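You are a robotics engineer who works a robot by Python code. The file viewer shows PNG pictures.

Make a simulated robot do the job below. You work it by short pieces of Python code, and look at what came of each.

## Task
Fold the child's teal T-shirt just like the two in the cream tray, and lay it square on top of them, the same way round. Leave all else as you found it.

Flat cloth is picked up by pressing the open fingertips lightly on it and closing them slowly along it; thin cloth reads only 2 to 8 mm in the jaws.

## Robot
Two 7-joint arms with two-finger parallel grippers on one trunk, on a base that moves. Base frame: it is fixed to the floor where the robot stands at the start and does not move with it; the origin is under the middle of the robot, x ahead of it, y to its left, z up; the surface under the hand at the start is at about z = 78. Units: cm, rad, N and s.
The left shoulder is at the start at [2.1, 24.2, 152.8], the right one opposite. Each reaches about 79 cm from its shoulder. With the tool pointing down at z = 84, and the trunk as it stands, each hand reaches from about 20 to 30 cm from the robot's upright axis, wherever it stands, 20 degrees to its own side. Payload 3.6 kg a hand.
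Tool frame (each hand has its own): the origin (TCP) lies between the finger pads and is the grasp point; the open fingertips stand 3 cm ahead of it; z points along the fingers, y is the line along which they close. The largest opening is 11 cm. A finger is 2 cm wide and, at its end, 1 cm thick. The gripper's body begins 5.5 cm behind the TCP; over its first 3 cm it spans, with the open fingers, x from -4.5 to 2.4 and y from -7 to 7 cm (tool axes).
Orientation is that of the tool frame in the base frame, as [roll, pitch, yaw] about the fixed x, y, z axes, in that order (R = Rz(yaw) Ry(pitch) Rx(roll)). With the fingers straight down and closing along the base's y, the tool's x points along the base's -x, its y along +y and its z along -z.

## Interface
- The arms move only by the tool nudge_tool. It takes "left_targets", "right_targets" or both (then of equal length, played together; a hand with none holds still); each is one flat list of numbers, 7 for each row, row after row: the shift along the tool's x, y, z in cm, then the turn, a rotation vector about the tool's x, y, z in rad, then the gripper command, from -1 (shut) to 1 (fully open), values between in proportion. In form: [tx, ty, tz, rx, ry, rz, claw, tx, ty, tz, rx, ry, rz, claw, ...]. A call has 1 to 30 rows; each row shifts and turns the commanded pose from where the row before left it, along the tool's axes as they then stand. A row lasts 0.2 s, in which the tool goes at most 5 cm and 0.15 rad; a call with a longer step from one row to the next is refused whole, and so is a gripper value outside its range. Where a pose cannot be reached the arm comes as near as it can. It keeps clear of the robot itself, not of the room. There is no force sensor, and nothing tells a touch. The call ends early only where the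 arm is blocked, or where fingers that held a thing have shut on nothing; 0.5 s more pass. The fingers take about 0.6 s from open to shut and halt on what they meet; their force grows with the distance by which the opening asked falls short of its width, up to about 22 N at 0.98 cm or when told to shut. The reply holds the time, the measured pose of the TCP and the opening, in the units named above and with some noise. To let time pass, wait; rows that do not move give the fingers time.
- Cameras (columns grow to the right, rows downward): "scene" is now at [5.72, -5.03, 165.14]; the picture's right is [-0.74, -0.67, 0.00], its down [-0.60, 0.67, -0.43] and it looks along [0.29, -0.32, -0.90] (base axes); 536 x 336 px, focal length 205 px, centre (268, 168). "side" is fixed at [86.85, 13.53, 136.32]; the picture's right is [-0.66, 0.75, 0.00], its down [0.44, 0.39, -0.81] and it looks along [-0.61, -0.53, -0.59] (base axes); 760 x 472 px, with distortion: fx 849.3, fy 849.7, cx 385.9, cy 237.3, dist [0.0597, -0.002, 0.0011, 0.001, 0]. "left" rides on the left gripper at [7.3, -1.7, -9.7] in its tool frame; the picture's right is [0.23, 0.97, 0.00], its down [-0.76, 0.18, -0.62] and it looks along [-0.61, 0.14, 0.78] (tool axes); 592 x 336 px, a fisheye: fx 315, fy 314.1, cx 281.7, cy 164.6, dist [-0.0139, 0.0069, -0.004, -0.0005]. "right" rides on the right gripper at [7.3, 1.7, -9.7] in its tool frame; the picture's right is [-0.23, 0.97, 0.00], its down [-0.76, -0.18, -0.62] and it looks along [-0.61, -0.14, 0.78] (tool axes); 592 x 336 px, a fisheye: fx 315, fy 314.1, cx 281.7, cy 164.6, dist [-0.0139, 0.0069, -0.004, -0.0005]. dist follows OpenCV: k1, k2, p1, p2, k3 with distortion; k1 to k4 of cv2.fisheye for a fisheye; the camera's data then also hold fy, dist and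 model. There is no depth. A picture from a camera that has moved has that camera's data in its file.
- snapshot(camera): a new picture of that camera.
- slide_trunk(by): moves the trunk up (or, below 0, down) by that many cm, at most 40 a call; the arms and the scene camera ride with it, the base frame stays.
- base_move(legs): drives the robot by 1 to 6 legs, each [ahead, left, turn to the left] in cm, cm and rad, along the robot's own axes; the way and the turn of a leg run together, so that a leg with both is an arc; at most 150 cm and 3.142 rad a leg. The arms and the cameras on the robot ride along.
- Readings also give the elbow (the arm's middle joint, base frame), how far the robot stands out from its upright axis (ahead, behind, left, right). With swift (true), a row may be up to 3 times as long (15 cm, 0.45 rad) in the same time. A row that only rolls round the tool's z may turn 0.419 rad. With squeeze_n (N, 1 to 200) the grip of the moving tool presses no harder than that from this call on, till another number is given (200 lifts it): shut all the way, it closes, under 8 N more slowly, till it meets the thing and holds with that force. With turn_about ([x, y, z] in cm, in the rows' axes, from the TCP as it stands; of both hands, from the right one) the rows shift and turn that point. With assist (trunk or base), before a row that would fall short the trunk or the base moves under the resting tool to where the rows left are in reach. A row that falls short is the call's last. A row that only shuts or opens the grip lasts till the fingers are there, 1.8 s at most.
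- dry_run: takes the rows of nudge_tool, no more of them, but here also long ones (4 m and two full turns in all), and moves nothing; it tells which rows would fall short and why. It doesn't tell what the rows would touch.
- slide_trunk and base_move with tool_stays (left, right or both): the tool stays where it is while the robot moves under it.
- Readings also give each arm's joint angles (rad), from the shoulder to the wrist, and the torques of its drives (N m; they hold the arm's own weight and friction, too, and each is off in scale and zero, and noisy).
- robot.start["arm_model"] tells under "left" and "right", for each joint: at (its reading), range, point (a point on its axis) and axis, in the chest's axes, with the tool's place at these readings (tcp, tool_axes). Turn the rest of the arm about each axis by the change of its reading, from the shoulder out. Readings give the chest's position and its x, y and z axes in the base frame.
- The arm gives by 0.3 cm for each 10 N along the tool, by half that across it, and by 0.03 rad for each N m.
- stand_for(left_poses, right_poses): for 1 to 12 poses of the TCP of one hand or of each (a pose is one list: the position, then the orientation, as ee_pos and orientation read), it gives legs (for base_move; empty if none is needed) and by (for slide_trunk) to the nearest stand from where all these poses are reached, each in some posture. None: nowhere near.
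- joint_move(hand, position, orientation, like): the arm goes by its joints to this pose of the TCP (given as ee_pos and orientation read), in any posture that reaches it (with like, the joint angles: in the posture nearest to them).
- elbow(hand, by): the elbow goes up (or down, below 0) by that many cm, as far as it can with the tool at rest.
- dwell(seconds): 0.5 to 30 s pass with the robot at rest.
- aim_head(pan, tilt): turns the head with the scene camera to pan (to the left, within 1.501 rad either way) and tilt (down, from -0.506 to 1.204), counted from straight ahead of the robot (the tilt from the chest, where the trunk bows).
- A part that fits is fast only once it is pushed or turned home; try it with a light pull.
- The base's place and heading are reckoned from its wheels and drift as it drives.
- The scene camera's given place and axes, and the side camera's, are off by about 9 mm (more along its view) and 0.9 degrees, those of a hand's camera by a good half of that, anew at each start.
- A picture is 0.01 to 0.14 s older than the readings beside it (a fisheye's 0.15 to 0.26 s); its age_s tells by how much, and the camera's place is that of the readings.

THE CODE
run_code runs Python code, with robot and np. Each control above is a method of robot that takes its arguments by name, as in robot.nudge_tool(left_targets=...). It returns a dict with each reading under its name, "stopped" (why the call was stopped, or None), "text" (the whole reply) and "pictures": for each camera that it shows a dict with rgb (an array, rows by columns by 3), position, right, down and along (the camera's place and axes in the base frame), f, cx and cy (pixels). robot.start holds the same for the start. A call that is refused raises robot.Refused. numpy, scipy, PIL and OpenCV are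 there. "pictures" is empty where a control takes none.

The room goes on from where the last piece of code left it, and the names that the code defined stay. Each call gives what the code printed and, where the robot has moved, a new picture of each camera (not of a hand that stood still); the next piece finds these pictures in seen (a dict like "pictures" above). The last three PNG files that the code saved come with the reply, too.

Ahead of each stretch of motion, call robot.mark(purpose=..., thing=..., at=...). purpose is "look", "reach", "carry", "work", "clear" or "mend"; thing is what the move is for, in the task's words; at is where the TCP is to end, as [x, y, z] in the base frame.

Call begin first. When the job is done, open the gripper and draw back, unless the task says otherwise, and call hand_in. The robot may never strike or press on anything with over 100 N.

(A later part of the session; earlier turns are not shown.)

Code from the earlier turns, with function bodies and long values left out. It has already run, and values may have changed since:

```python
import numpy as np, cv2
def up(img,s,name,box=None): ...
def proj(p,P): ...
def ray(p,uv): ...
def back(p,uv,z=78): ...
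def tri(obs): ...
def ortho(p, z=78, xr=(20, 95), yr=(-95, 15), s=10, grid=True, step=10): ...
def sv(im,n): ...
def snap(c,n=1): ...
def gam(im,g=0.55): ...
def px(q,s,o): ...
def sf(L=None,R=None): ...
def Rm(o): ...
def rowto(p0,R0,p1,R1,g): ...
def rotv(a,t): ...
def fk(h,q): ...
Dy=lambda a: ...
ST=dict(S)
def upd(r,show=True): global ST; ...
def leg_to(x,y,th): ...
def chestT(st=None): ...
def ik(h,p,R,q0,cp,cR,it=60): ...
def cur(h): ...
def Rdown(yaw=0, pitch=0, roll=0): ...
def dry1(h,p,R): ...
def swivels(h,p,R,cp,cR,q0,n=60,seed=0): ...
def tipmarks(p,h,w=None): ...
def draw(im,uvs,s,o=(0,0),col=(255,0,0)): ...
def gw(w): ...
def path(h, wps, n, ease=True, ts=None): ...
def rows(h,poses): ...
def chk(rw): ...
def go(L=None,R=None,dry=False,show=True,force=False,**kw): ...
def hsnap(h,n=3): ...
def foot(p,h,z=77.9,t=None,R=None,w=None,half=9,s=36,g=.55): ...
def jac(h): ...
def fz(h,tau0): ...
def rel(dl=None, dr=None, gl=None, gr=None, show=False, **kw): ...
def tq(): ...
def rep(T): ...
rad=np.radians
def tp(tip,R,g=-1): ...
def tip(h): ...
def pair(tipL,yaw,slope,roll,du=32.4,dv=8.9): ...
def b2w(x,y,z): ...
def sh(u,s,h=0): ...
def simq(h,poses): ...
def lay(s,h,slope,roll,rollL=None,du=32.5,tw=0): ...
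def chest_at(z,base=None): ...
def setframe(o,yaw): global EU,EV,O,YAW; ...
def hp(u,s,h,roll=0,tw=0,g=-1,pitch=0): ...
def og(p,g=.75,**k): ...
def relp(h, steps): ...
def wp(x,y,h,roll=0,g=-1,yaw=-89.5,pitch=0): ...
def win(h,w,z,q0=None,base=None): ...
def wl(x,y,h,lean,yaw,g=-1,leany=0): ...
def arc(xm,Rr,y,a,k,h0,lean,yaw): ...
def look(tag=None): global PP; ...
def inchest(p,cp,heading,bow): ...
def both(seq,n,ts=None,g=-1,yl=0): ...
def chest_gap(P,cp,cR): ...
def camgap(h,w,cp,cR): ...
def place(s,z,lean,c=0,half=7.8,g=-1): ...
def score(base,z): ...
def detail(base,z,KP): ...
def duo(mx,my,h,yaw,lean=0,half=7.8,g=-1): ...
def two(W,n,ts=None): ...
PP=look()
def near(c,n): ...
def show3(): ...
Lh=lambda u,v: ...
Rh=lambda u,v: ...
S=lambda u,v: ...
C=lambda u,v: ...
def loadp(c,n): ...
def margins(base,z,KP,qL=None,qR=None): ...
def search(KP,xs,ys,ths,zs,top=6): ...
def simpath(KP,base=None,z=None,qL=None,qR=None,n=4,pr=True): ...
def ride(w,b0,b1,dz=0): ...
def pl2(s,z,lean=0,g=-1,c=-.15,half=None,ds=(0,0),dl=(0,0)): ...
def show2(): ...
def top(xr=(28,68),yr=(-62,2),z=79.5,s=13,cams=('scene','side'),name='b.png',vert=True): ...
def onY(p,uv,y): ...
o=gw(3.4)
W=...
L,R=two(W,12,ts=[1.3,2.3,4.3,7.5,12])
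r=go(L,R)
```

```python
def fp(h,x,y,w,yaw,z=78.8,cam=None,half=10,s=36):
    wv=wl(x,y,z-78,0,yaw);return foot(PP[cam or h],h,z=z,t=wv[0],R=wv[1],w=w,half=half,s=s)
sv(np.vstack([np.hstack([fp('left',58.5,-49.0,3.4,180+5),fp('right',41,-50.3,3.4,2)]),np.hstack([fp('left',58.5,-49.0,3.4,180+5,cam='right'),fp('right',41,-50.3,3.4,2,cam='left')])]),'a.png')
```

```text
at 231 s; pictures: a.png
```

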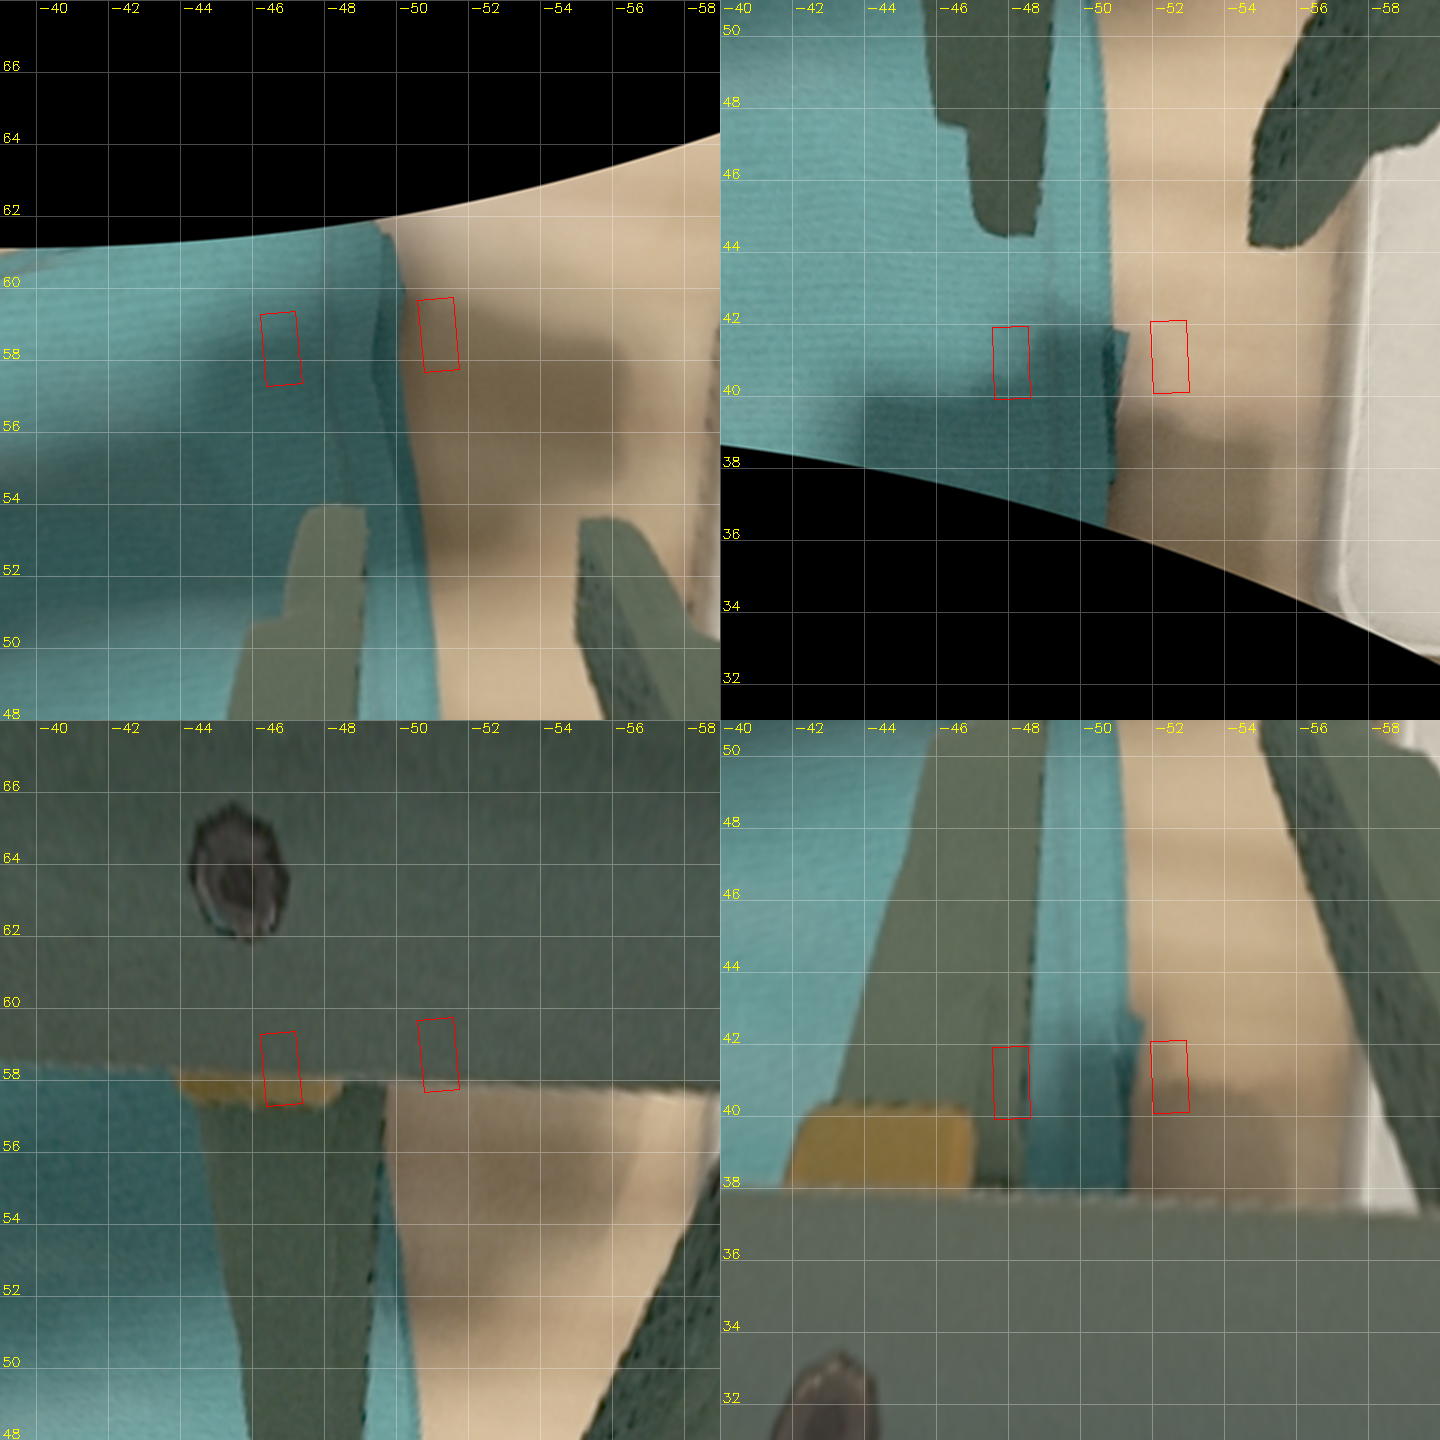

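```python
def hp2(pL,pR,z,lean=0,g=-1,yawL=None,yawR=None):
    a=np.degrees(np.arctan2(pL[1]-pR[1],pL[0]-pR[0]))
    out=[]
    for p_,y0,yy in((pL,180,yawL),(pR,0,yawR)):
        ya=a if yy is None else yy
        out.append(tp([p_[0],p_[1],z],rotv([0,0,1],rad(ya))@rotv([1,0,0],rad(lean))@Rdown(rad(y0)),g))
    return out
KP=[hp2((59.3,-49.2),(38.8,-50.05),78.1,6),hp2((59.8,-47.5),(39.3,-47.5),86,3),hp2((60.5,-45),(40.1,-43),93,0)]
q=simpath(KP)
B0=ST['robot x, y, heading']
for B1 in[(6,-14,-.15),(5,-12,-.15),(6,-14,-.08)]:
    W=[ride(w,B0,B1) for w in KP[-1]];print(B1,[w[0].round(1) for w in W])
    simpath([W,hp2((60,-9),(39.5,-8),88,-8),hp2((60.3,-3.2),(39.8,-2.2),80,-20)],B1,None,q['left'],q['right'],n=8)
```

```text
[ 39. -50.  81.]  | l e0.6 q[ 1.15 -0.31 -1.61  0.19  1.68 -1.43 -1.74] el[ 41. -32. 113.] cam46.1 | r e0.0 q[ 0.63  0.38 -1.19  1.72  1.29 -1.82  1.3 ] el[ 17. -71. 102.] cam15.0
[ 39. -48.  89.]  | l e16.0 q[ 1.33 -0.38 -1.48  0.05  1.86 -1.45 -2.38] el[ 42. -34. 118.] cam44.1 | r e0.0 q[ 0.77  0.33 -1.23  1.88  1.54 -2.15  1.71] el[ 21. -71. 104.] cam11.7
[ 40. -43.  96.]  | l e34.8 q[ 1.59 -0.38 -1.42  0.05  2.03 -1.62 -2.98] el[ 43. -35. 126.] cam43.1 | r e0.0 q[ 1.01  0.18 -1.34  1.9   1.84 -2.33  2.16] el[ 28. -68. 109.] cam8.7
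(6, -14, -0.15) [array([ 59.2, -15.4,  96. ]), array([ 38.8, -17.7,  96. ])]
[ 39. -18.  96.]  | l e33.1 q[ 1.48 -0.38 -1.51  0.05  2.13 -1.68 -2.98] el[ 40.  -9. 122.] cam43.1 | r e0.0 q[ 1.01  0.18 -1.34  1.9   1.84 -2.33  2.16] el[ 32. -45. 109.] cam8.7
[40. -8. 91.]  | l e46.2 q[ 1.84 -0.38 -1.29  0.05  2.14 -1.77 -2.98] el[ 40.  -9. 133.] cam45.4 | r e0.0 q[ 0.97 -0.21 -1.45  1.39  1.67 -2.3   2.26] el[ 32. -33. 108.] cam11.2
[40. -1. 83.]  | l e112.7 q[ 2.95 -0.38 -0.38  0.05  2.22 -2.19 -2.98] el[ 18.  -4. 155.] cam49.2 | r e17.7 q[ 0.86 -0.38 -1.57  0.62  1.38 -2.06  1.94] el[ 29. -27. 107.] cam16.7
(5, -12, -0.15) [array([ 58.2, -13.4,  96. ]), array([ 37.8, -15.7,  96. ])]
[ 38. -16.  96.]  | l e33.1 q[ 1.48 -0.38 -1.51  0.05  2.13 -1.68 -2.98] el[ 39.  -7. 122.] cam43.1 | r e0.0 q[ 1.01  0.18 -1.34  1.9   1.84 -2.33  2.16] el[ 31. -43. 109.] cam8.7
[40. -8. 91.]  | l e37.1 q[ 1.63 -0.38 -1.33  0.05  2.16 -1.69 -2.98] el[ 39.  -7. 127.] cam46.2 | r e0.0 q[ 0.97 -0.16 -1.43  1.43  1.68 -2.31  2.23] el[ 31. -33. 108.] cam11.9
[40. -1. 83.]  | l e110.0 q[ 2.95 -0.38 -0.58  0.05  2.2  -2.16 -2.98] el[ 17.  -3. 155.] cam49.8 | r e14.2 q[ 0.88 -0.38 -1.57  0.65  1.4  -2.04  1.92] el[ 28. -25. 108.] cam16.8
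(6, -14, -0.08) [array([ 59.2, -11.7,  96. ]), array([ 39. , -15.4,  96. ])]
[ 39. -15.  96.]  | l e33.1 q[ 1.48 -0.38 -1.51  0.05  2.13 -1.68 -2.98] el[ 39.  -7. 122.] cam43.1 | r e0.0 q[ 1.01  0.18 -1.34  1.9   1.84 -2.33  2.16] el[ 34. -43. 109.] cam8.7
[40. -8. 91.]  | l e33.0 q[ 1.59 -0.38 -1.34  0.05  2.15 -1.67 -2.98] el[ 40.  -7. 126.] cam45.5 | r e0.0 q[ 0.98 -0.14 -1.45  1.46  1.7  -2.3   2.33] el[ 34. -33. 108.] cam11.5
[40. -1. 83.]  | l e108.7 q[ 2.95 -0.38 -0.58  0.05  2.21 -2.17 -2.98] el[ 17.  -4. 155.] cam49.5 | r e13.4 q[ 0.89 -0.38 -1.57  0.65  1.43 -2.05  1.98] el[ 30. -26. 108.] cam17.0
at 231 s; pictures: none, as the robot has not moved
```

```python
def hp3(pL,pR,z,lL,lR,g=-1,**k): return [hp2(pL,pR,z,lL,g,**k)[0],hp2(pL,pR,z,lR,g,**k)[1]]
Z=122.6
now=[(*cur(h),-1) for h in('left','right')];now=[(w[0]-[0,0,4.7],w[1],w[2]) for w in now]
KP=[now,hp2((58.8,-49.2),(38.8,-50.05),78.1,6),hp2((59.1,-46.5),(39.1,-46.8),87,2),hp3((59.4,-39),(39.4,-39),95,-5,2),hp3((59.7,-29),(39.7,-28.5),98,-10,3)]
q=simpath(KP,None,Z,n=8)
for B1 in[(6,-16,.06),(5,-14,0),(6,-17,.1)]:
    print(B1)
    qq=q
    for u in(.25,.5,.75,1):
        b=np.array(B0)*(1-u)+u*np.array(B1);qq=simpath([KP[-1]],tuple(b),Z,qq['left'],qq['right'],pr=(u==1))
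    simpath([KP[-1],hp2((60,-17),(40,-16.5),95,-8),hp2((60.2,-8),(40.2,-7.2),88,-12),hp2((60.3,-3.2),(40.3,-2.2),80,-15)],B1,Z,qq['left'],qq['right'],n=8)
```

```text
[ 41. -50.  86.]  | l e0.0 q[ 1.35  0.03 -1.61  1.03  1.78 -1.63 -1.31] el[ 50. -24. 112.] cam41.9 | r e0.0 q[ 0.9   0.37 -1.27  1.91  1.62 -2.18  1.81] el[ 23. -73. 102.] cam13.1
[ 39. -50.  81.]  | l e0.0 q[ 1.28 -0.06 -1.64  0.79  1.75 -1.62 -1.34] el[ 48. -27. 110.] cam43.8 | r e0.0 q[ 0.73  0.43 -1.21  1.89  1.43 -1.97  1.49] el[ 19. -73.  99.] cam13.4
[ 39. -47.  90.]  | l e0.0 q[ 1.43  0.2  -1.61  1.26  1.88 -1.74 -1.15] el[ 53. -20. 114.] cam41.3 | r e0.0 q[ 0.99  0.33 -1.32  2.02  1.78 -2.25  1.97] el[ 26. -73. 103.] cam9.1
[ 39. -39.  98.]  | l e0.0 q[ 1.54  0.56 -1.53  1.69  1.98 -1.75 -1.11] el[ 54.  -9. 118.] cam39.1 | r e0.0 q[ 1.27  0.08 -1.4   1.98  2.06 -2.29  2.28] el[ 33. -67. 110.] cam5.5
[ 40. -29. 101.]  | l e0.0 q[ 1.52  0.93 -1.44  1.93  2.04 -1.72 -1.29] el[ 51.   2. 119.] cam38.9 | r e0.0 q[ 1.35 -0.25 -1.41  1.72  2.08 -2.26  2.38] el[ 36. -57. 113.] cam3.9
(6, -16, 0.06)
[ 40. -29. 101.]  | l e1.9 q[ 1.61 -0.38 -1.5   0.53  2.09 -1.71 -1.77] el[ 39.  -4. 120.] cam42.7 | r e0.0 q[ 1.28  0.76 -1.23  2.38  2.17 -2.2   2.41] el[ 38. -58. 113.] cam9.0
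[ 40. -29. 101.]  | l e1.8 q[ 1.63 -0.38 -1.56  0.53  2.14 -1.69 -1.78] el[ 40.  -4. 121.] cam42.7 | r e0.0 q[ 1.28  0.76 -1.23  2.38  2.17 -2.2   2.41] el[ 38. -58. 113.] cam9.0
[ 40. -16.  98.]  | l e0.0 q[ 1.6   0.03 -1.61  1.09  2.08 -1.64 -1.69] el[ 42.   9. 119.] cam42.9 | r e0.0 q[ 1.42  0.22 -1.51  1.99  2.2  -2.29  2.67] el[ 44. -42. 114.] cam8.7
[40. -7. 91.]  | l e0.0 q[ 1.45  0.3  -1.59  1.22  1.95 -1.48 -1.9 ] el[ 40.  17. 115.] cam45.1 | r e0.0 q[ 1.26 -0.12 -1.56  1.53  2.01 -2.29  2.57] el[ 41. -32. 110.] cam12.0
[40. -1. 83.]  | l e0.0 q[ 1.28  0.36 -1.55  1.09  1.88 -1.33 -2.18] el[ 38.  18. 110.] cam47.9 | r e0.0 q[ 1.06 -0.36 -1.56  1.03  1.68 -2.15  2.28] el[ 36. -25. 106.] cam16.6
(5, -14, 0)
[ 40. -29. 101.]  | l e3.6 q[ 1.63 -0.38 -1.52  0.41  2.11 -1.7  -1.81] el[ 39.  -4. 121.] cam44.1 | r e0.0 q[ 1.26  0.74 -1.19  2.31  2.18 -2.23  2.3 ] el[ 34. -57. 113.] cam10.8
[ 40. -29. 101.]  | l e3.6 q[ 1.64 -0.38 -1.57  0.41  2.16 -1.69 -1.82] el[ 39.  -4. 121.] cam44.1 | r e0.0 q[ 1.26  0.74 -1.19  2.31  2.18 -2.23  2.3 ] el[ 34. -57. 113.] cam10.8
[ 40. -16.  98.]  | l e0.0 q[ 1.61  0.05 -1.63  1.07  2.09 -1.62 -1.68] el[ 43.   9. 120.] cam43.9 | r e0.0 q[ 1.41  0.22 -1.49  1.96  2.2  -2.31  2.59] el[ 41. -42. 114.] cam9.6
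[40. -7. 91.]  | l e0.0 q[ 1.46  0.32 -1.61  1.22  1.96 -1.46 -1.88] el[ 41.  17. 115.] cam45.7 | r e0.0 q[ 1.25 -0.12 -1.55  1.51  1.99 -2.31  2.51] el[ 39. -32. 109.] cam12.1
[40. -1. 83.]  | l e0.0 q[ 1.29  0.39 -1.58  1.11  1.88 -1.3  -2.15] el[ 39.  19. 111.] cam48.3 | r e0.0 q[ 1.06 -0.36 -1.56  1.03  1.66 -2.16  2.22] el[ 34. -24. 106.] cam16.4
(6, -17, 0.1)
[ 40. -29. 101.]  | l e4.7 q[ 1.63 -0.38 -1.55  0.49  2.14 -1.7  -1.82] el[ 39.  -4. 121.] cam42.6 | r e0.0 q[ 1.28  0.77 -1.24  2.4   2.17 -2.19  2.45] el[ 39. -58. 114.] cam8.6
[ 40. -29. 101.]  | l e4.6 q[ 1.63 -0.38 -1.57  0.49  2.16 -1.69 -1.83] el[ 39.  -4. 121.] cam42.6 | r e0.0 q[ 1.28  0.77 -1.24  2.4   2.17 -2.19  2.45] el[ 39. -58. 114.] cam8.6
[ 40. -16.  98.]  | l e0.0 q[ 1.61 -0.01 -1.63  1.04  2.1  -1.64 -1.73] el[ 41.   8. 120.] cam43.0 | r e0.0 q[ 1.43  0.24 -1.51  2.    2.2  -2.28  2.7 ] el[ 45. -42. 114.] cam8.9
[40. -7. 91.]  | l e0.0 q[ 1.46  0.25 -1.61  1.17  1.98 -1.48 -1.95] el[ 39.  16. 115.] cam45.4 | r e0.0 q[ 1.26 -0.1  -1.56  1.53  2.01 -2.28  2.59] el[ 42. -32. 110.] cam12.5
[40. -1. 83.]  | l e0.0 q[ 1.29  0.3  -1.57  1.03  1.91 -1.34 -2.24] el[ 37.  17. 110.] cam48.2 | r e0.0 q[ 1.07 -0.35 -1.56  1.03  1.69 -2.15  2.3 ] el[ 36. -25. 106.] cam17.3
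at 231 s; pictures: none, as the robot has not moved
```

```python
gL,gR=(58.9,-49.15),(38.8,-50.0)
robot.mark(purpose='mend',thing='teal T-shirt',at=[38.8,-50.3,81.1])
upd(robot.slide_trunk(by=-4.7),False);print(ST['chest position'],tip('left'),tip('right'))
L,R=two([hp2(gL,gR,81,5,gw(3.0),yawL=5,yawR=1),hp2(gL,gR,79.3,6,gw(3.0),yawL=5,yawR=1)],4);r=go(L,R,show=False)
T0=tq();d=[[0,0,-.75],[0,0,-.4]];rel(d,d);rep(T0)
look();show2()
```

```text
[12.72, -34.12, 122.61] [ 57.65437208 -51.19194874  82.91001608] [ 41.00861153 -50.29820593  82.91002358]
235.0 [('left', [58.93, -49.51, 81.04], 3.12, (1.8, array([ 1.2, -0.6,  0.8]))), ('right', [38.86, -50.3, 81.17], 3.04, (1.9, array([-0.7, -0.5,  2.8])))]
at 235 s; pictures: scene, right, left, side, c.png, a.png
```

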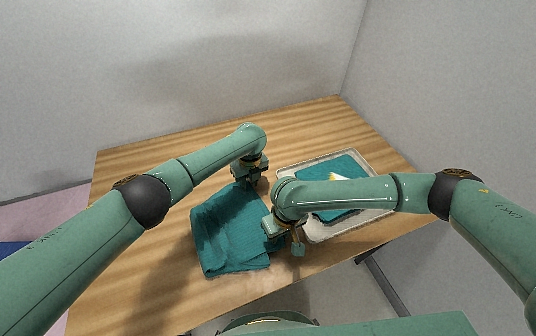

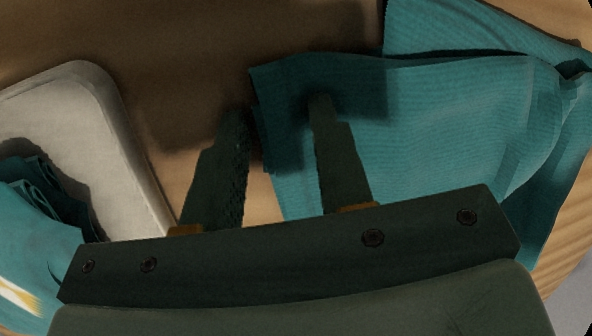

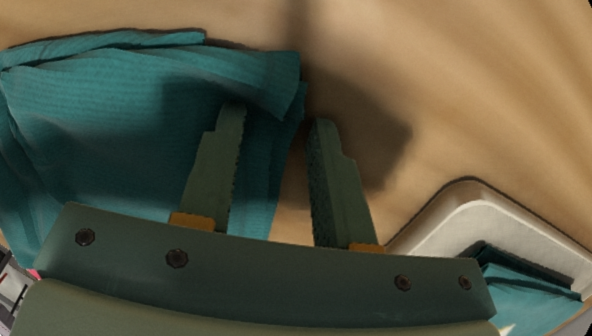

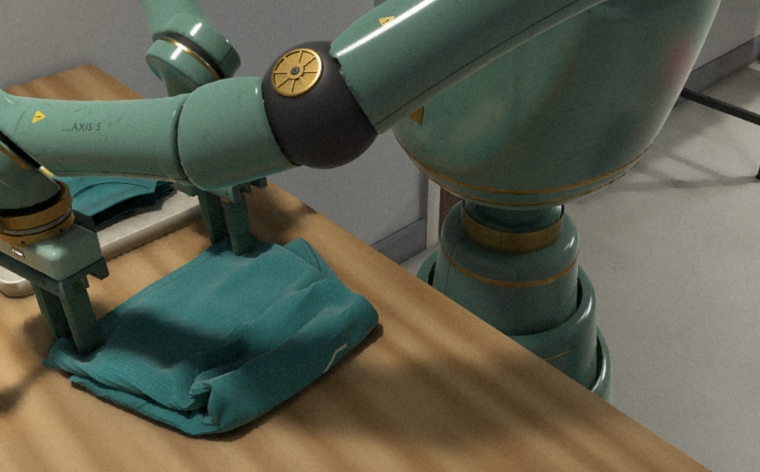

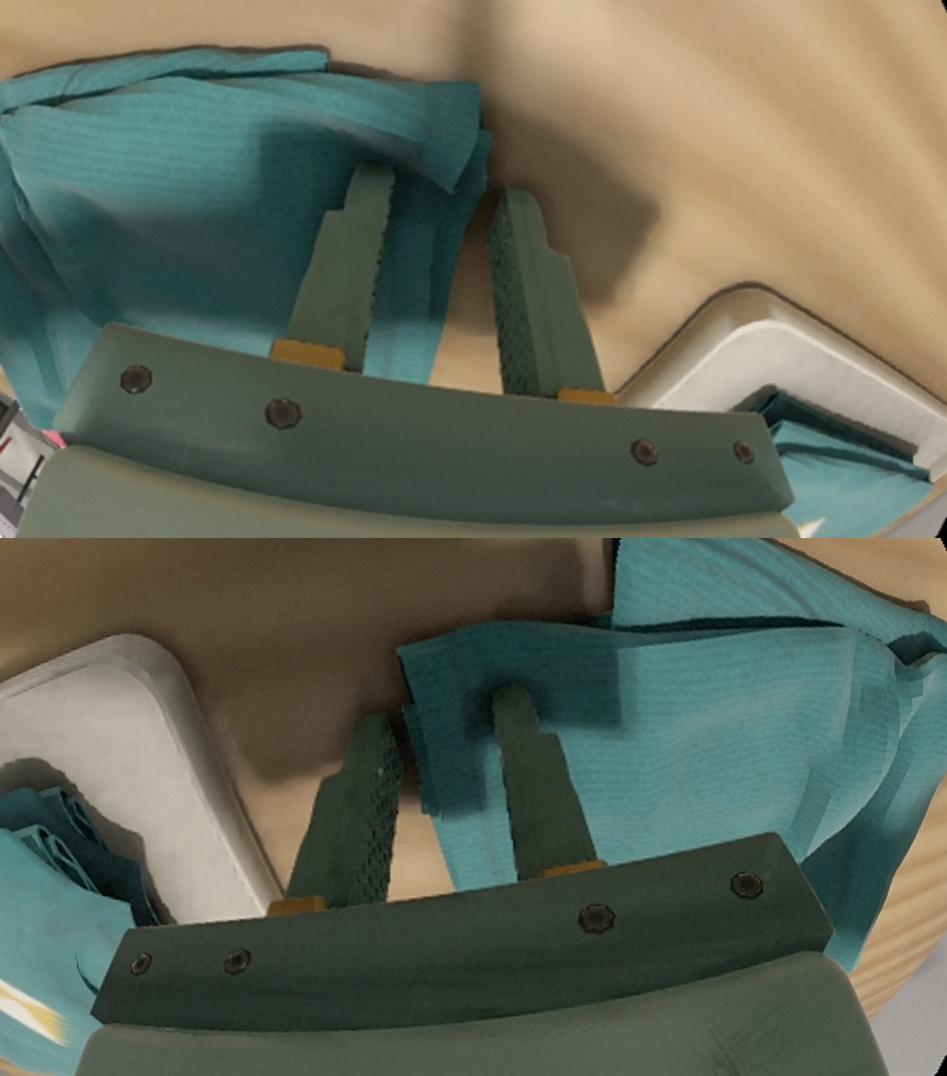

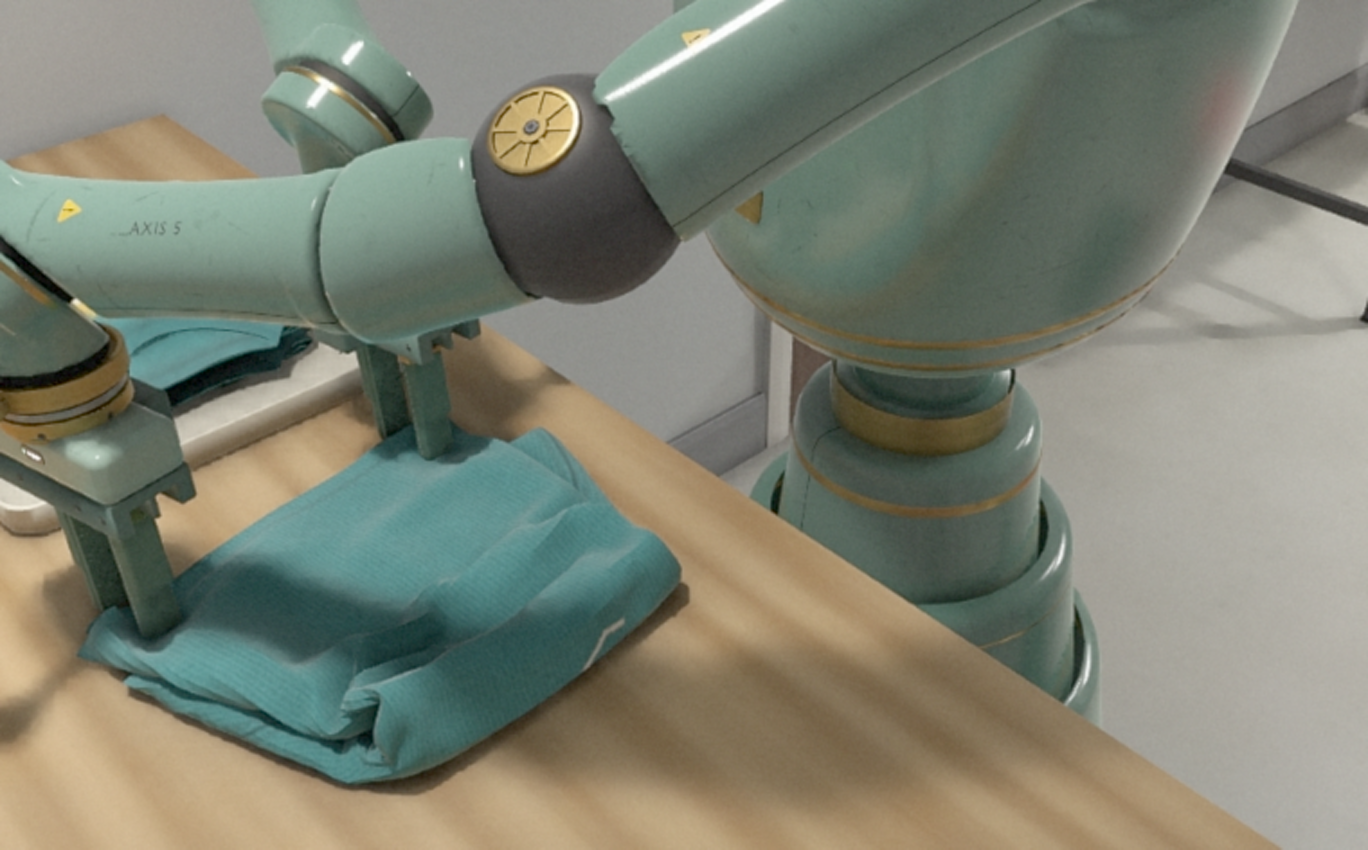

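```python
ws=[3.0,2.4,1.8,1.2,.6,0,0]
d=[[0,0,-.13]]+[[0,.18,0]]*4+[[0,.1,0],[0,0,0]]
rel(d,d,[gw(w) for w in ws],[gw(w) for w in ws]);rep(T0)
if min(ST['left_grip_width'],ST['right_grip_width'])>.15:
    L,R=two([hp2((59,-47.6),(38.9,-48.4),82,4,yawL=4,yawR=1),hp2((59.2,-45),(39.1,-45.6),88,2)],6)
    robot.mark(purpose='mend',thing='teal T-shirt',at=[40.3,-3,83]);go(L,R)
look();show2()
```

```text
236.7 [('left', [58.96, -48.75, 81.08], 0.75, (4.9, array([ 1. , -1.6,  3.3]))), ('right', [38.82, -49.55, 81.21], 0.74, (7.0, array([ 0.4, -2.3,  7.6])))]
t 238.7 stopped None
  left [59.27, -45.02, 90.75] [-3.105, 0.005, 0.031] w 0.32 q [1.21, 0.22, -1.241, 1.318, 1.768, -2.075, -1.051] elb [50.71, -18.09, 109.01]
  right [39.09, -45.62, 90.8] [3.109, -0.003, -3.115] w 0.66 q [1.328, 0.312, -1.649, 2.014, 1.777, -1.84, 1.918] elb [30.59, -73.8, 111.49]
  base [8.77, -32.52, -0.36] chest [12.77, -34.13, 122.61] [0.931, -0.3464, -0.115] out [61.0, 31.0, 36.0, 37.0] trunk [-34.0, 42.3]
at 240 s; pictures: scene, right, left, side, c.png, a.png
```

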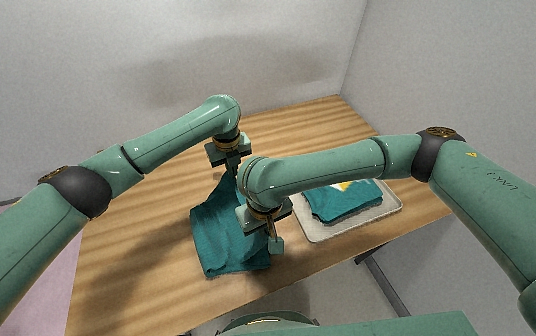

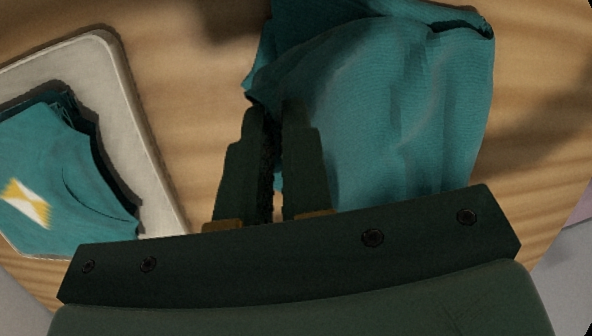

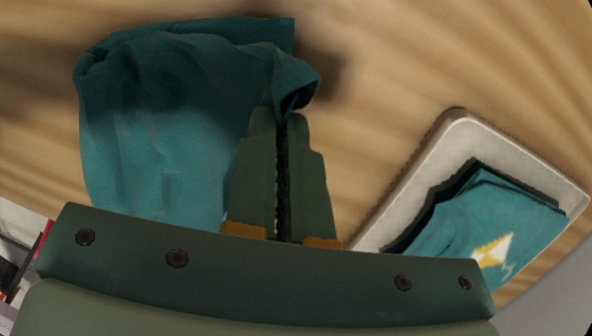

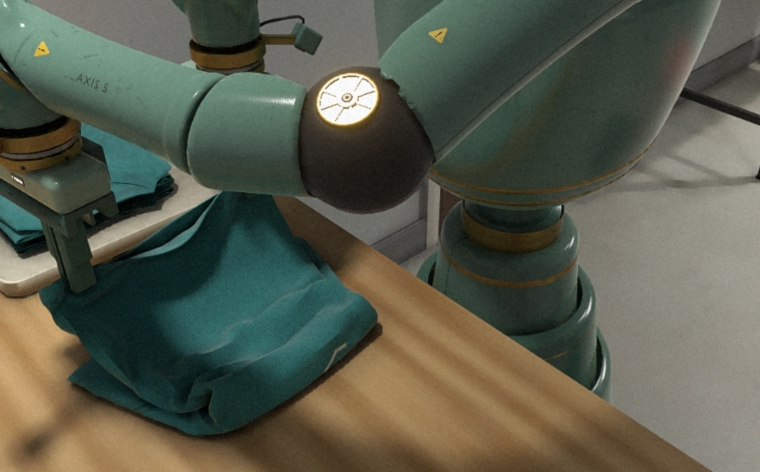

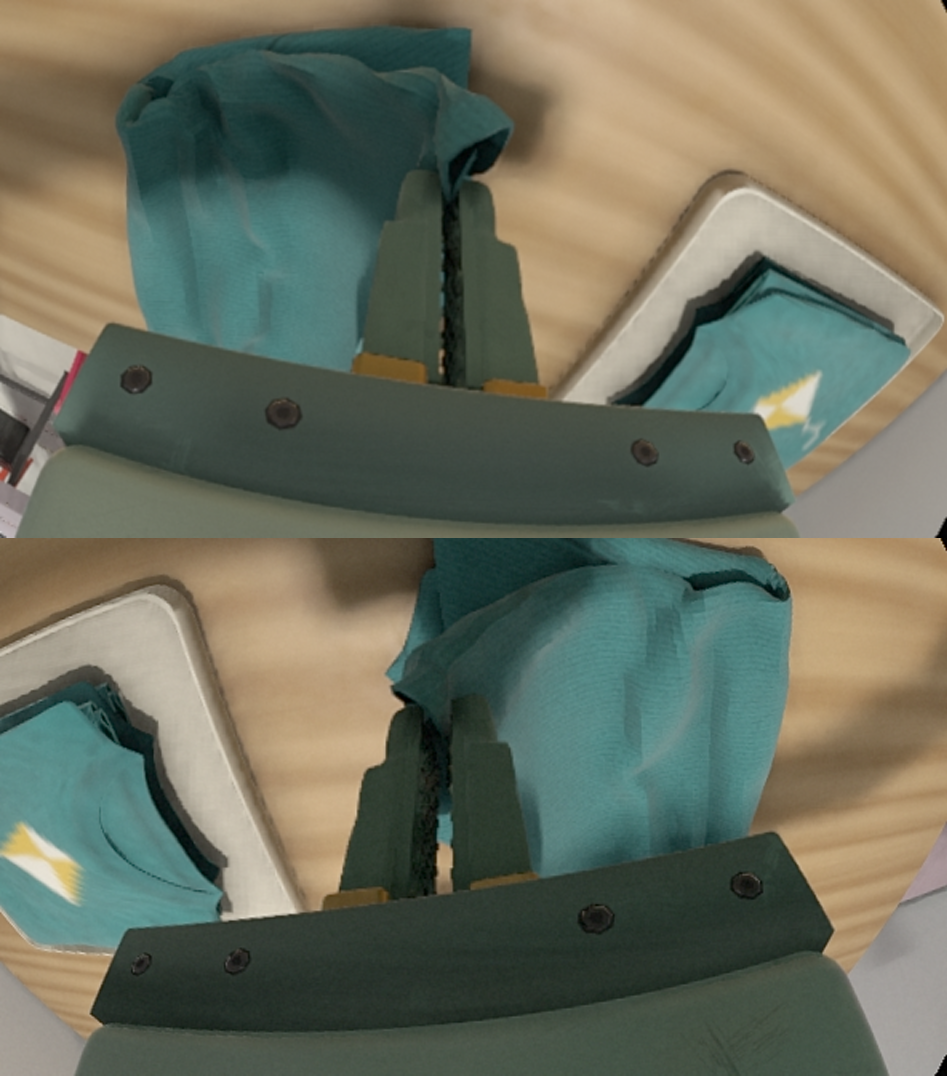

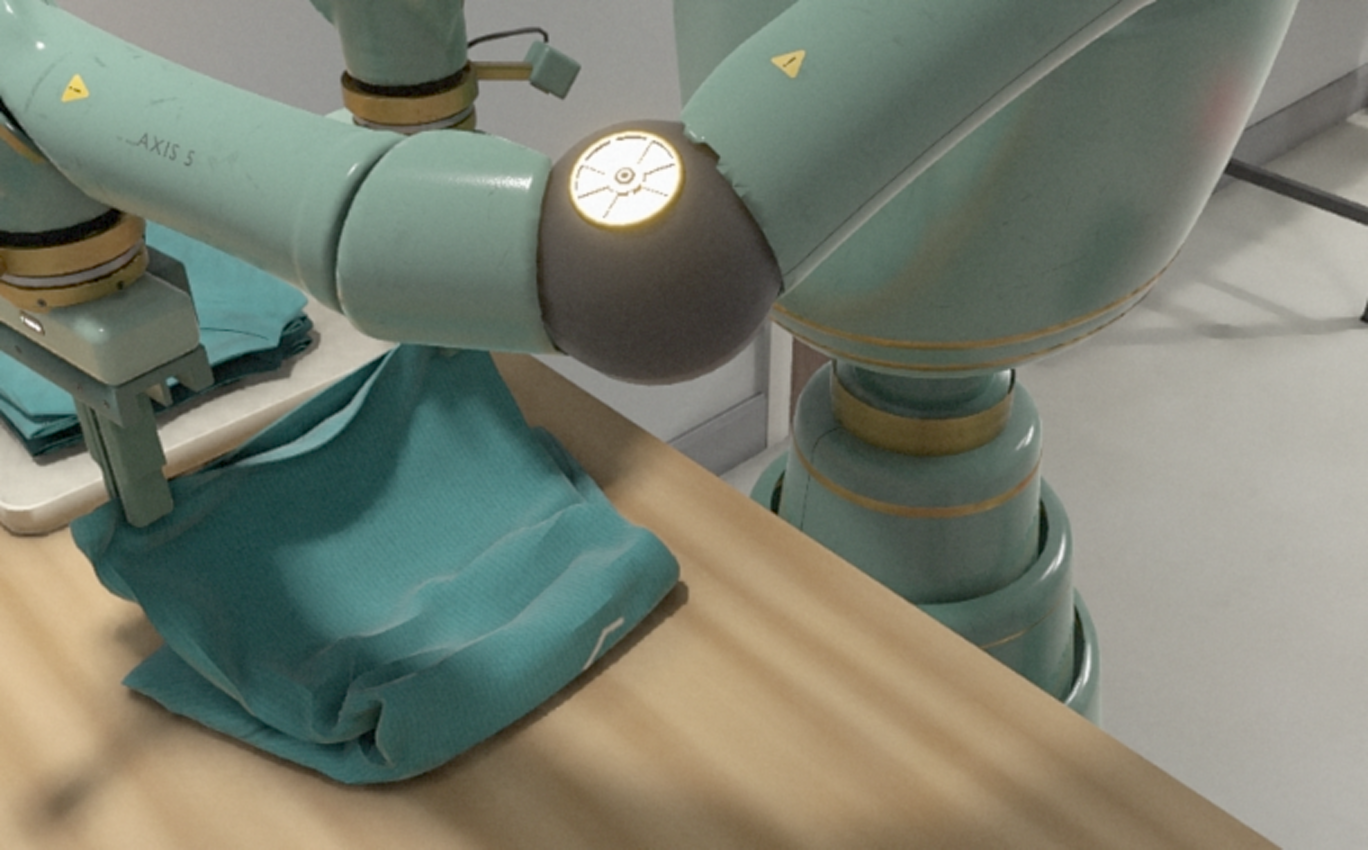

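```python
L,R=two([hp3((59.4,-40),(39.3,-40.3),94.5,-3,1),hp3((59.6,-34),(39.5,-33.7),97,-6,2)],6);r=go(L,R,show=False)
if r and not r['stopped']:
    r=upd(robot.base_move(legs=[leg_to(8.8,-21.5,-.35)]))
    if not r['stopped']: r=upd(robot.base_move(legs=[leg_to(6,-15.5,.06)],tool_stays='both'))
look();show2()
```

```text
t 242.8 stopped None
  left [59.58, -22.54, 100.02] [3.037, -0.005, -0.004] w 0.32 q [1.26, 0.668, -1.121, 1.819, 2.025, -2.114, -1.031] elb [51.51, 6.77, 112.9]
  right [39.6, -22.87, 99.91] [3.105, -0.005, 3.134] w 0.66 q [1.559, -0.073, -1.588, 1.852, 2.061, -1.899, 2.194] elb [36.9, -52.2, 118.49]
  base [8.36, -21.9, -0.351] chest [12.78, -23.39, 122.66] [0.9339, -0.3385, -0.1148] out [56.0, 33.0, 49.0, 30.0] trunk [-34.0, 42.3]
t 246.8 stopped None
  left [59.59, -22.92, 100.04] [3.035, -0.007, -0.011] w 0.32 q [1.407, -0.23, -1.157, 0.878, 1.785, -2.028, -1.522] elb [40.59, 0.91, 115.47]
  right [39.62, -23.0, 99.92] [3.107, -0.009, 3.135] w 0.66 q [1.59, 0.581, -1.611, 2.281, 2.032, -1.834, 2.346] elb [42.29, -52.52, 119.82]
  base [6.79, -15.55, 0.057] chest [10.64, -15.37, 122.75] [0.9918, 0.0572, -0.1138] out [63.0, 31.0, 30.0, 45.0] trunk [-34.1, 42.2]
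at 247 s; pictures: scene, right, left, side, c.png, a.png
```

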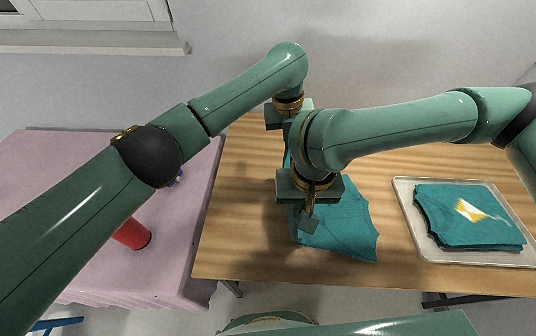

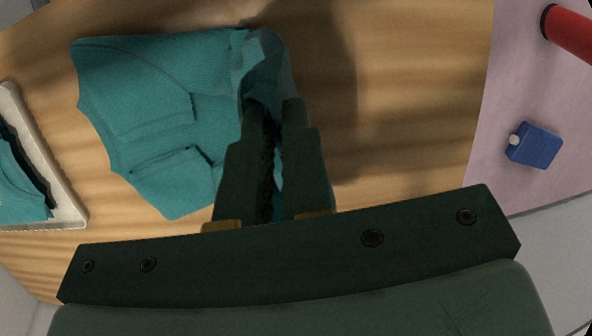

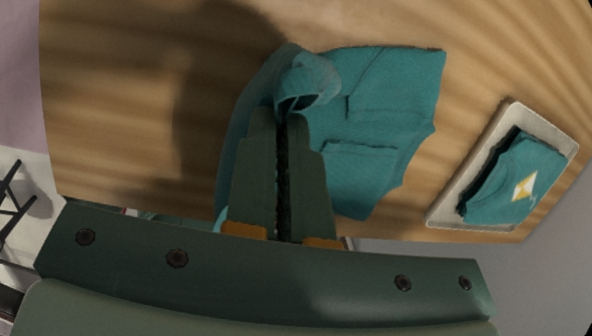

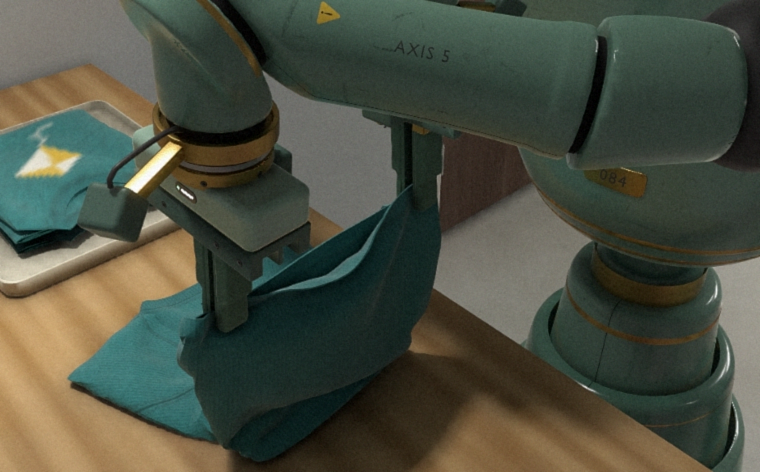

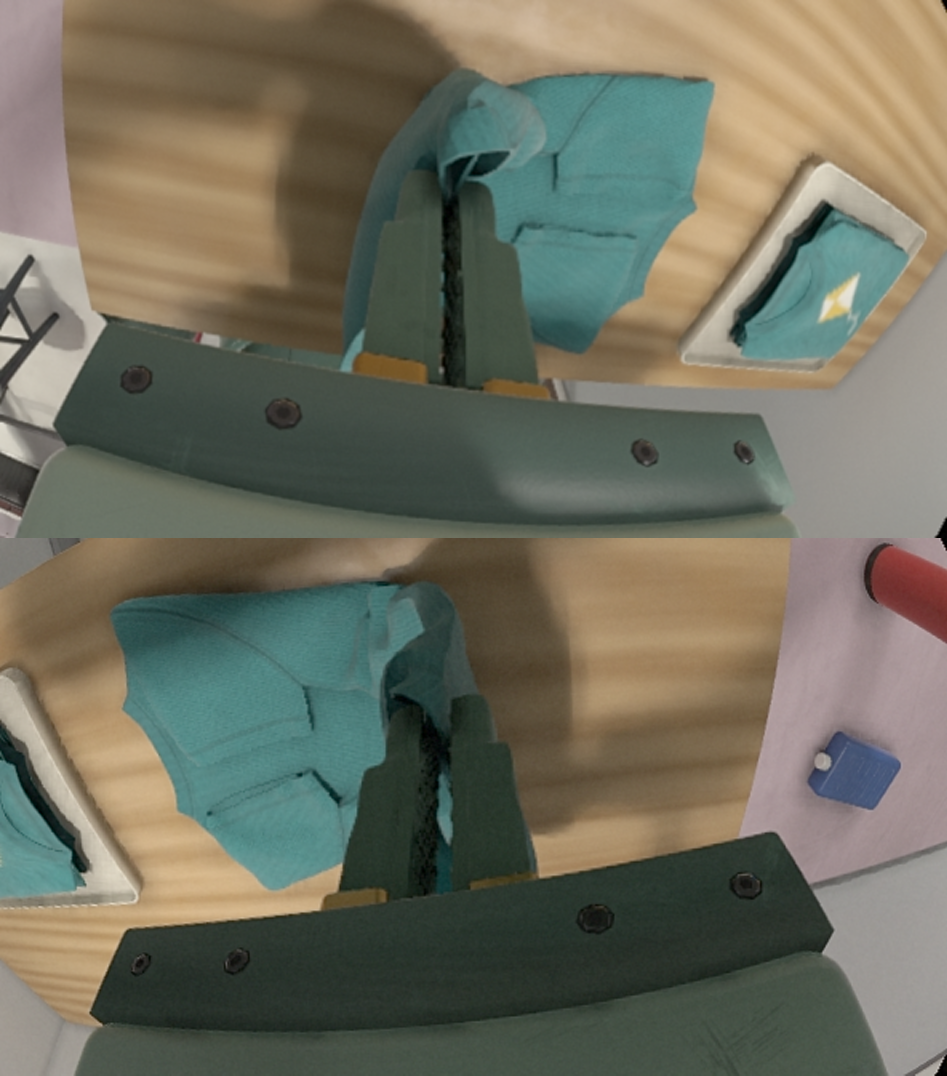

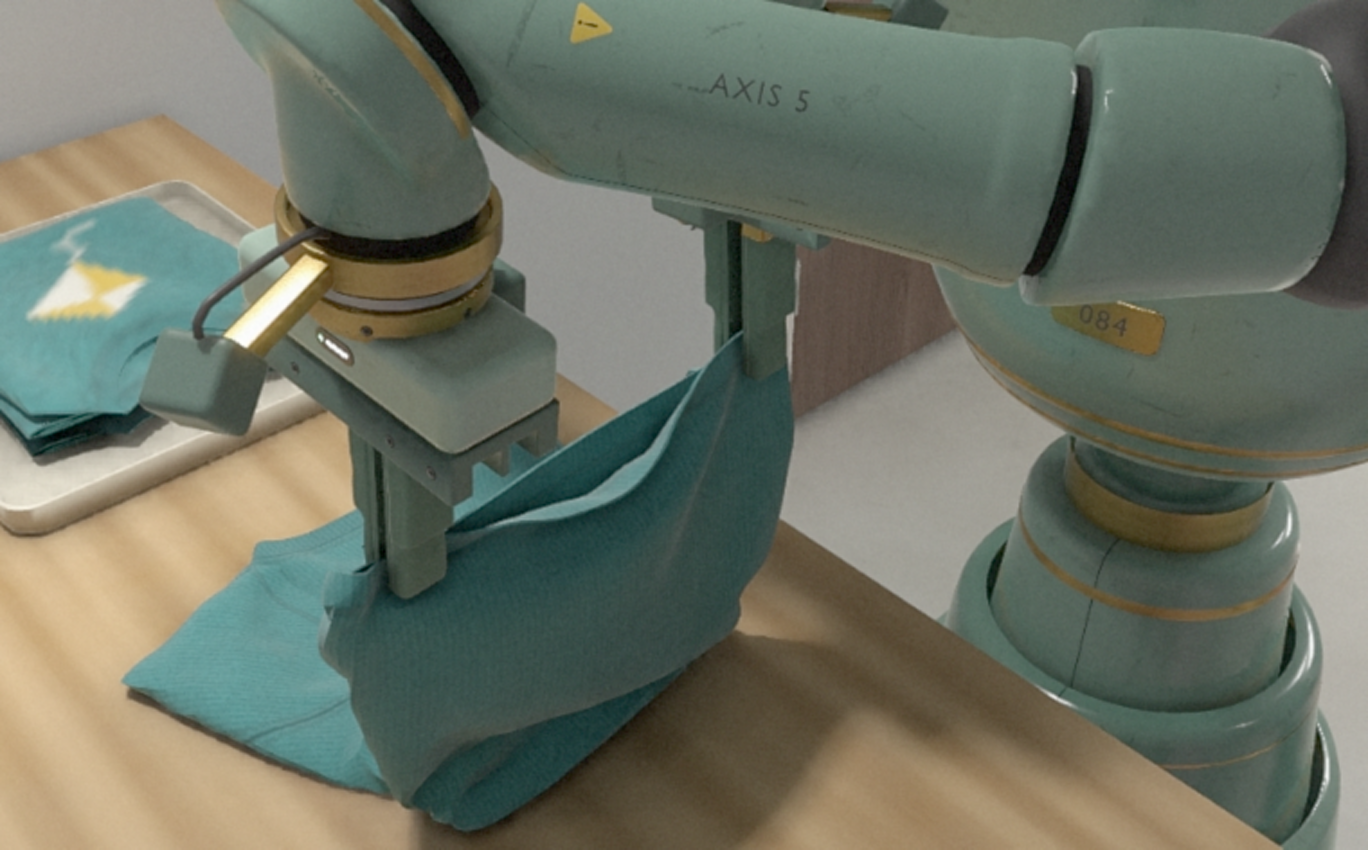

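```python
ims=[og(PP[c],z=78.5,xr=(28,68),yr=(-60,-20),s=20,step=2,g=.6) for c in('scene','side','left','right')]
sv(np.vstack([np.hstack(ims[:2]),np.hstack(ims[2:])]),'a.png')
```

```text
at 247 s; pictures: a.png
```

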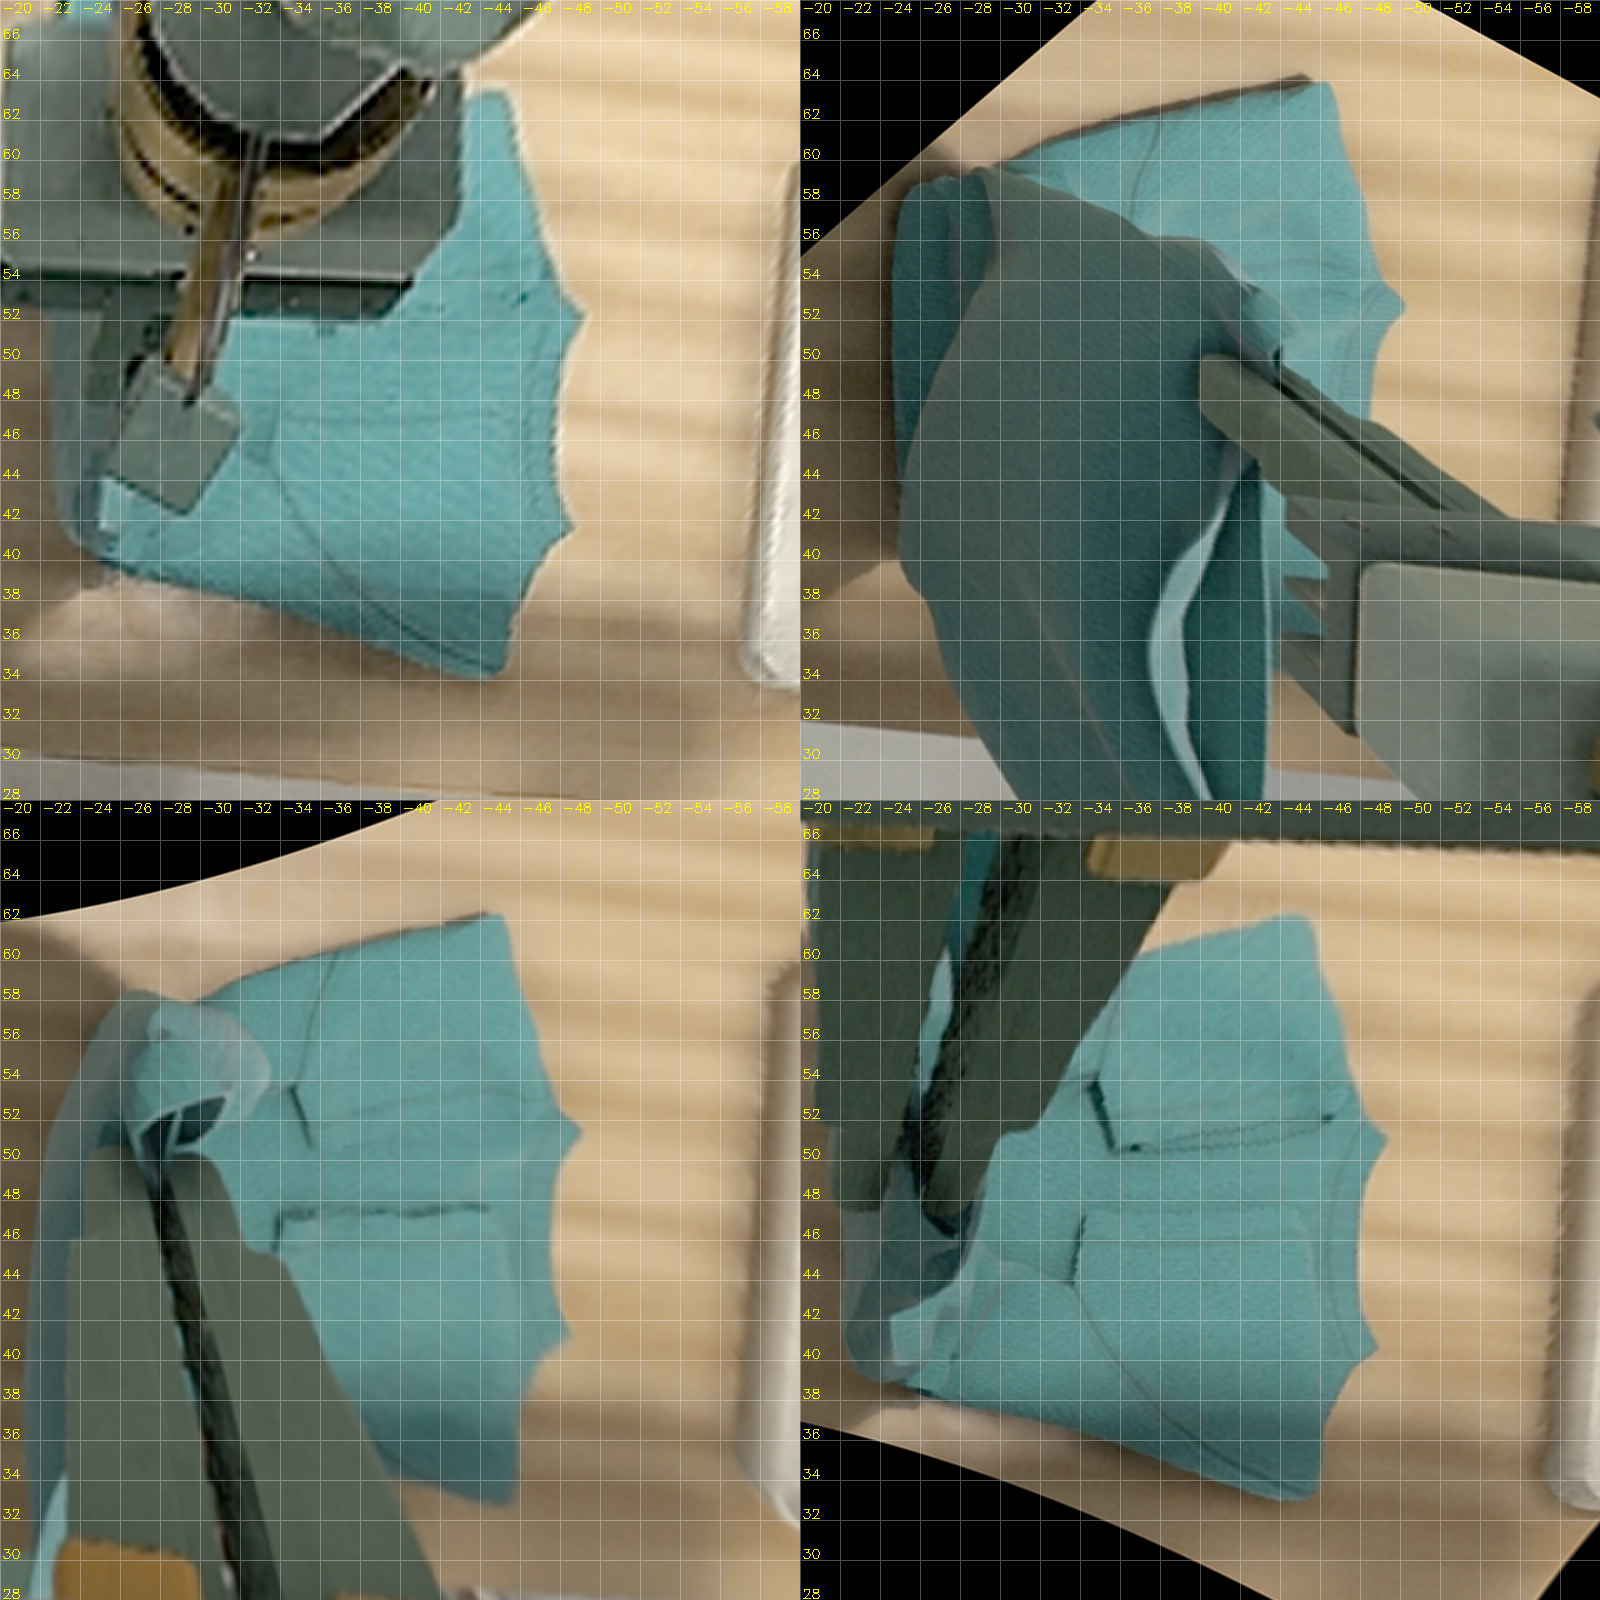

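```python
def hem(y,z,lL,lR,g=-1,xc=None,tilt=-3.5,half=10.15):
    xc=xc or 49.6+(y+23)*.025;a=rad(tilt)
    return hp3((xc+half*np.cos(a),y+half*np.sin(a)),(xc-half*np.cos(a),y-half*np.sin(a)),z,lL,lR,g)
W=[hem(-14.5,97.2,-8,-3,tilt=-2),hem(-8.4,90,-12,-7),hem(-4.2,84,-16,-10),hem(-2.1,80,-20,-12)]
L,R=two(W,12);robot.mark(purpose='mend',thing='teal T-shirt',at=[float(x) for x in R[-1][0]]);r=go(L,R)
look();show2();top(xr=(28,68),yr=(-56,8),s=18,z=78.6)
```

```text
t 250.2 stopped None
  left [60.32, -1.65, 82.79] [2.793, -0.007, -0.063] w 0.32 q [0.956, 0.305, -0.927, 1.108, 1.614, -1.662, -2.213] elb [34.61, 17.42, 103.5]
  right [39.98, -0.81, 82.92] [-2.93, 0.0, 3.079] w 0.67 q [1.272, -0.356, -1.854, 1.105, 1.864, -1.812, 2.244] elb [38.7, -24.4, 110.42]
  base [6.79, -15.55, 0.057] chest [10.66, -15.33, 122.65] [0.9918, 0.057, -0.1144] out [65.0, 31.0, 39.0, 31.0] trunk [-34.1, 42.2]
at 250 s; pictures: scene, right, left, side, c.png, a.png, b.png
```

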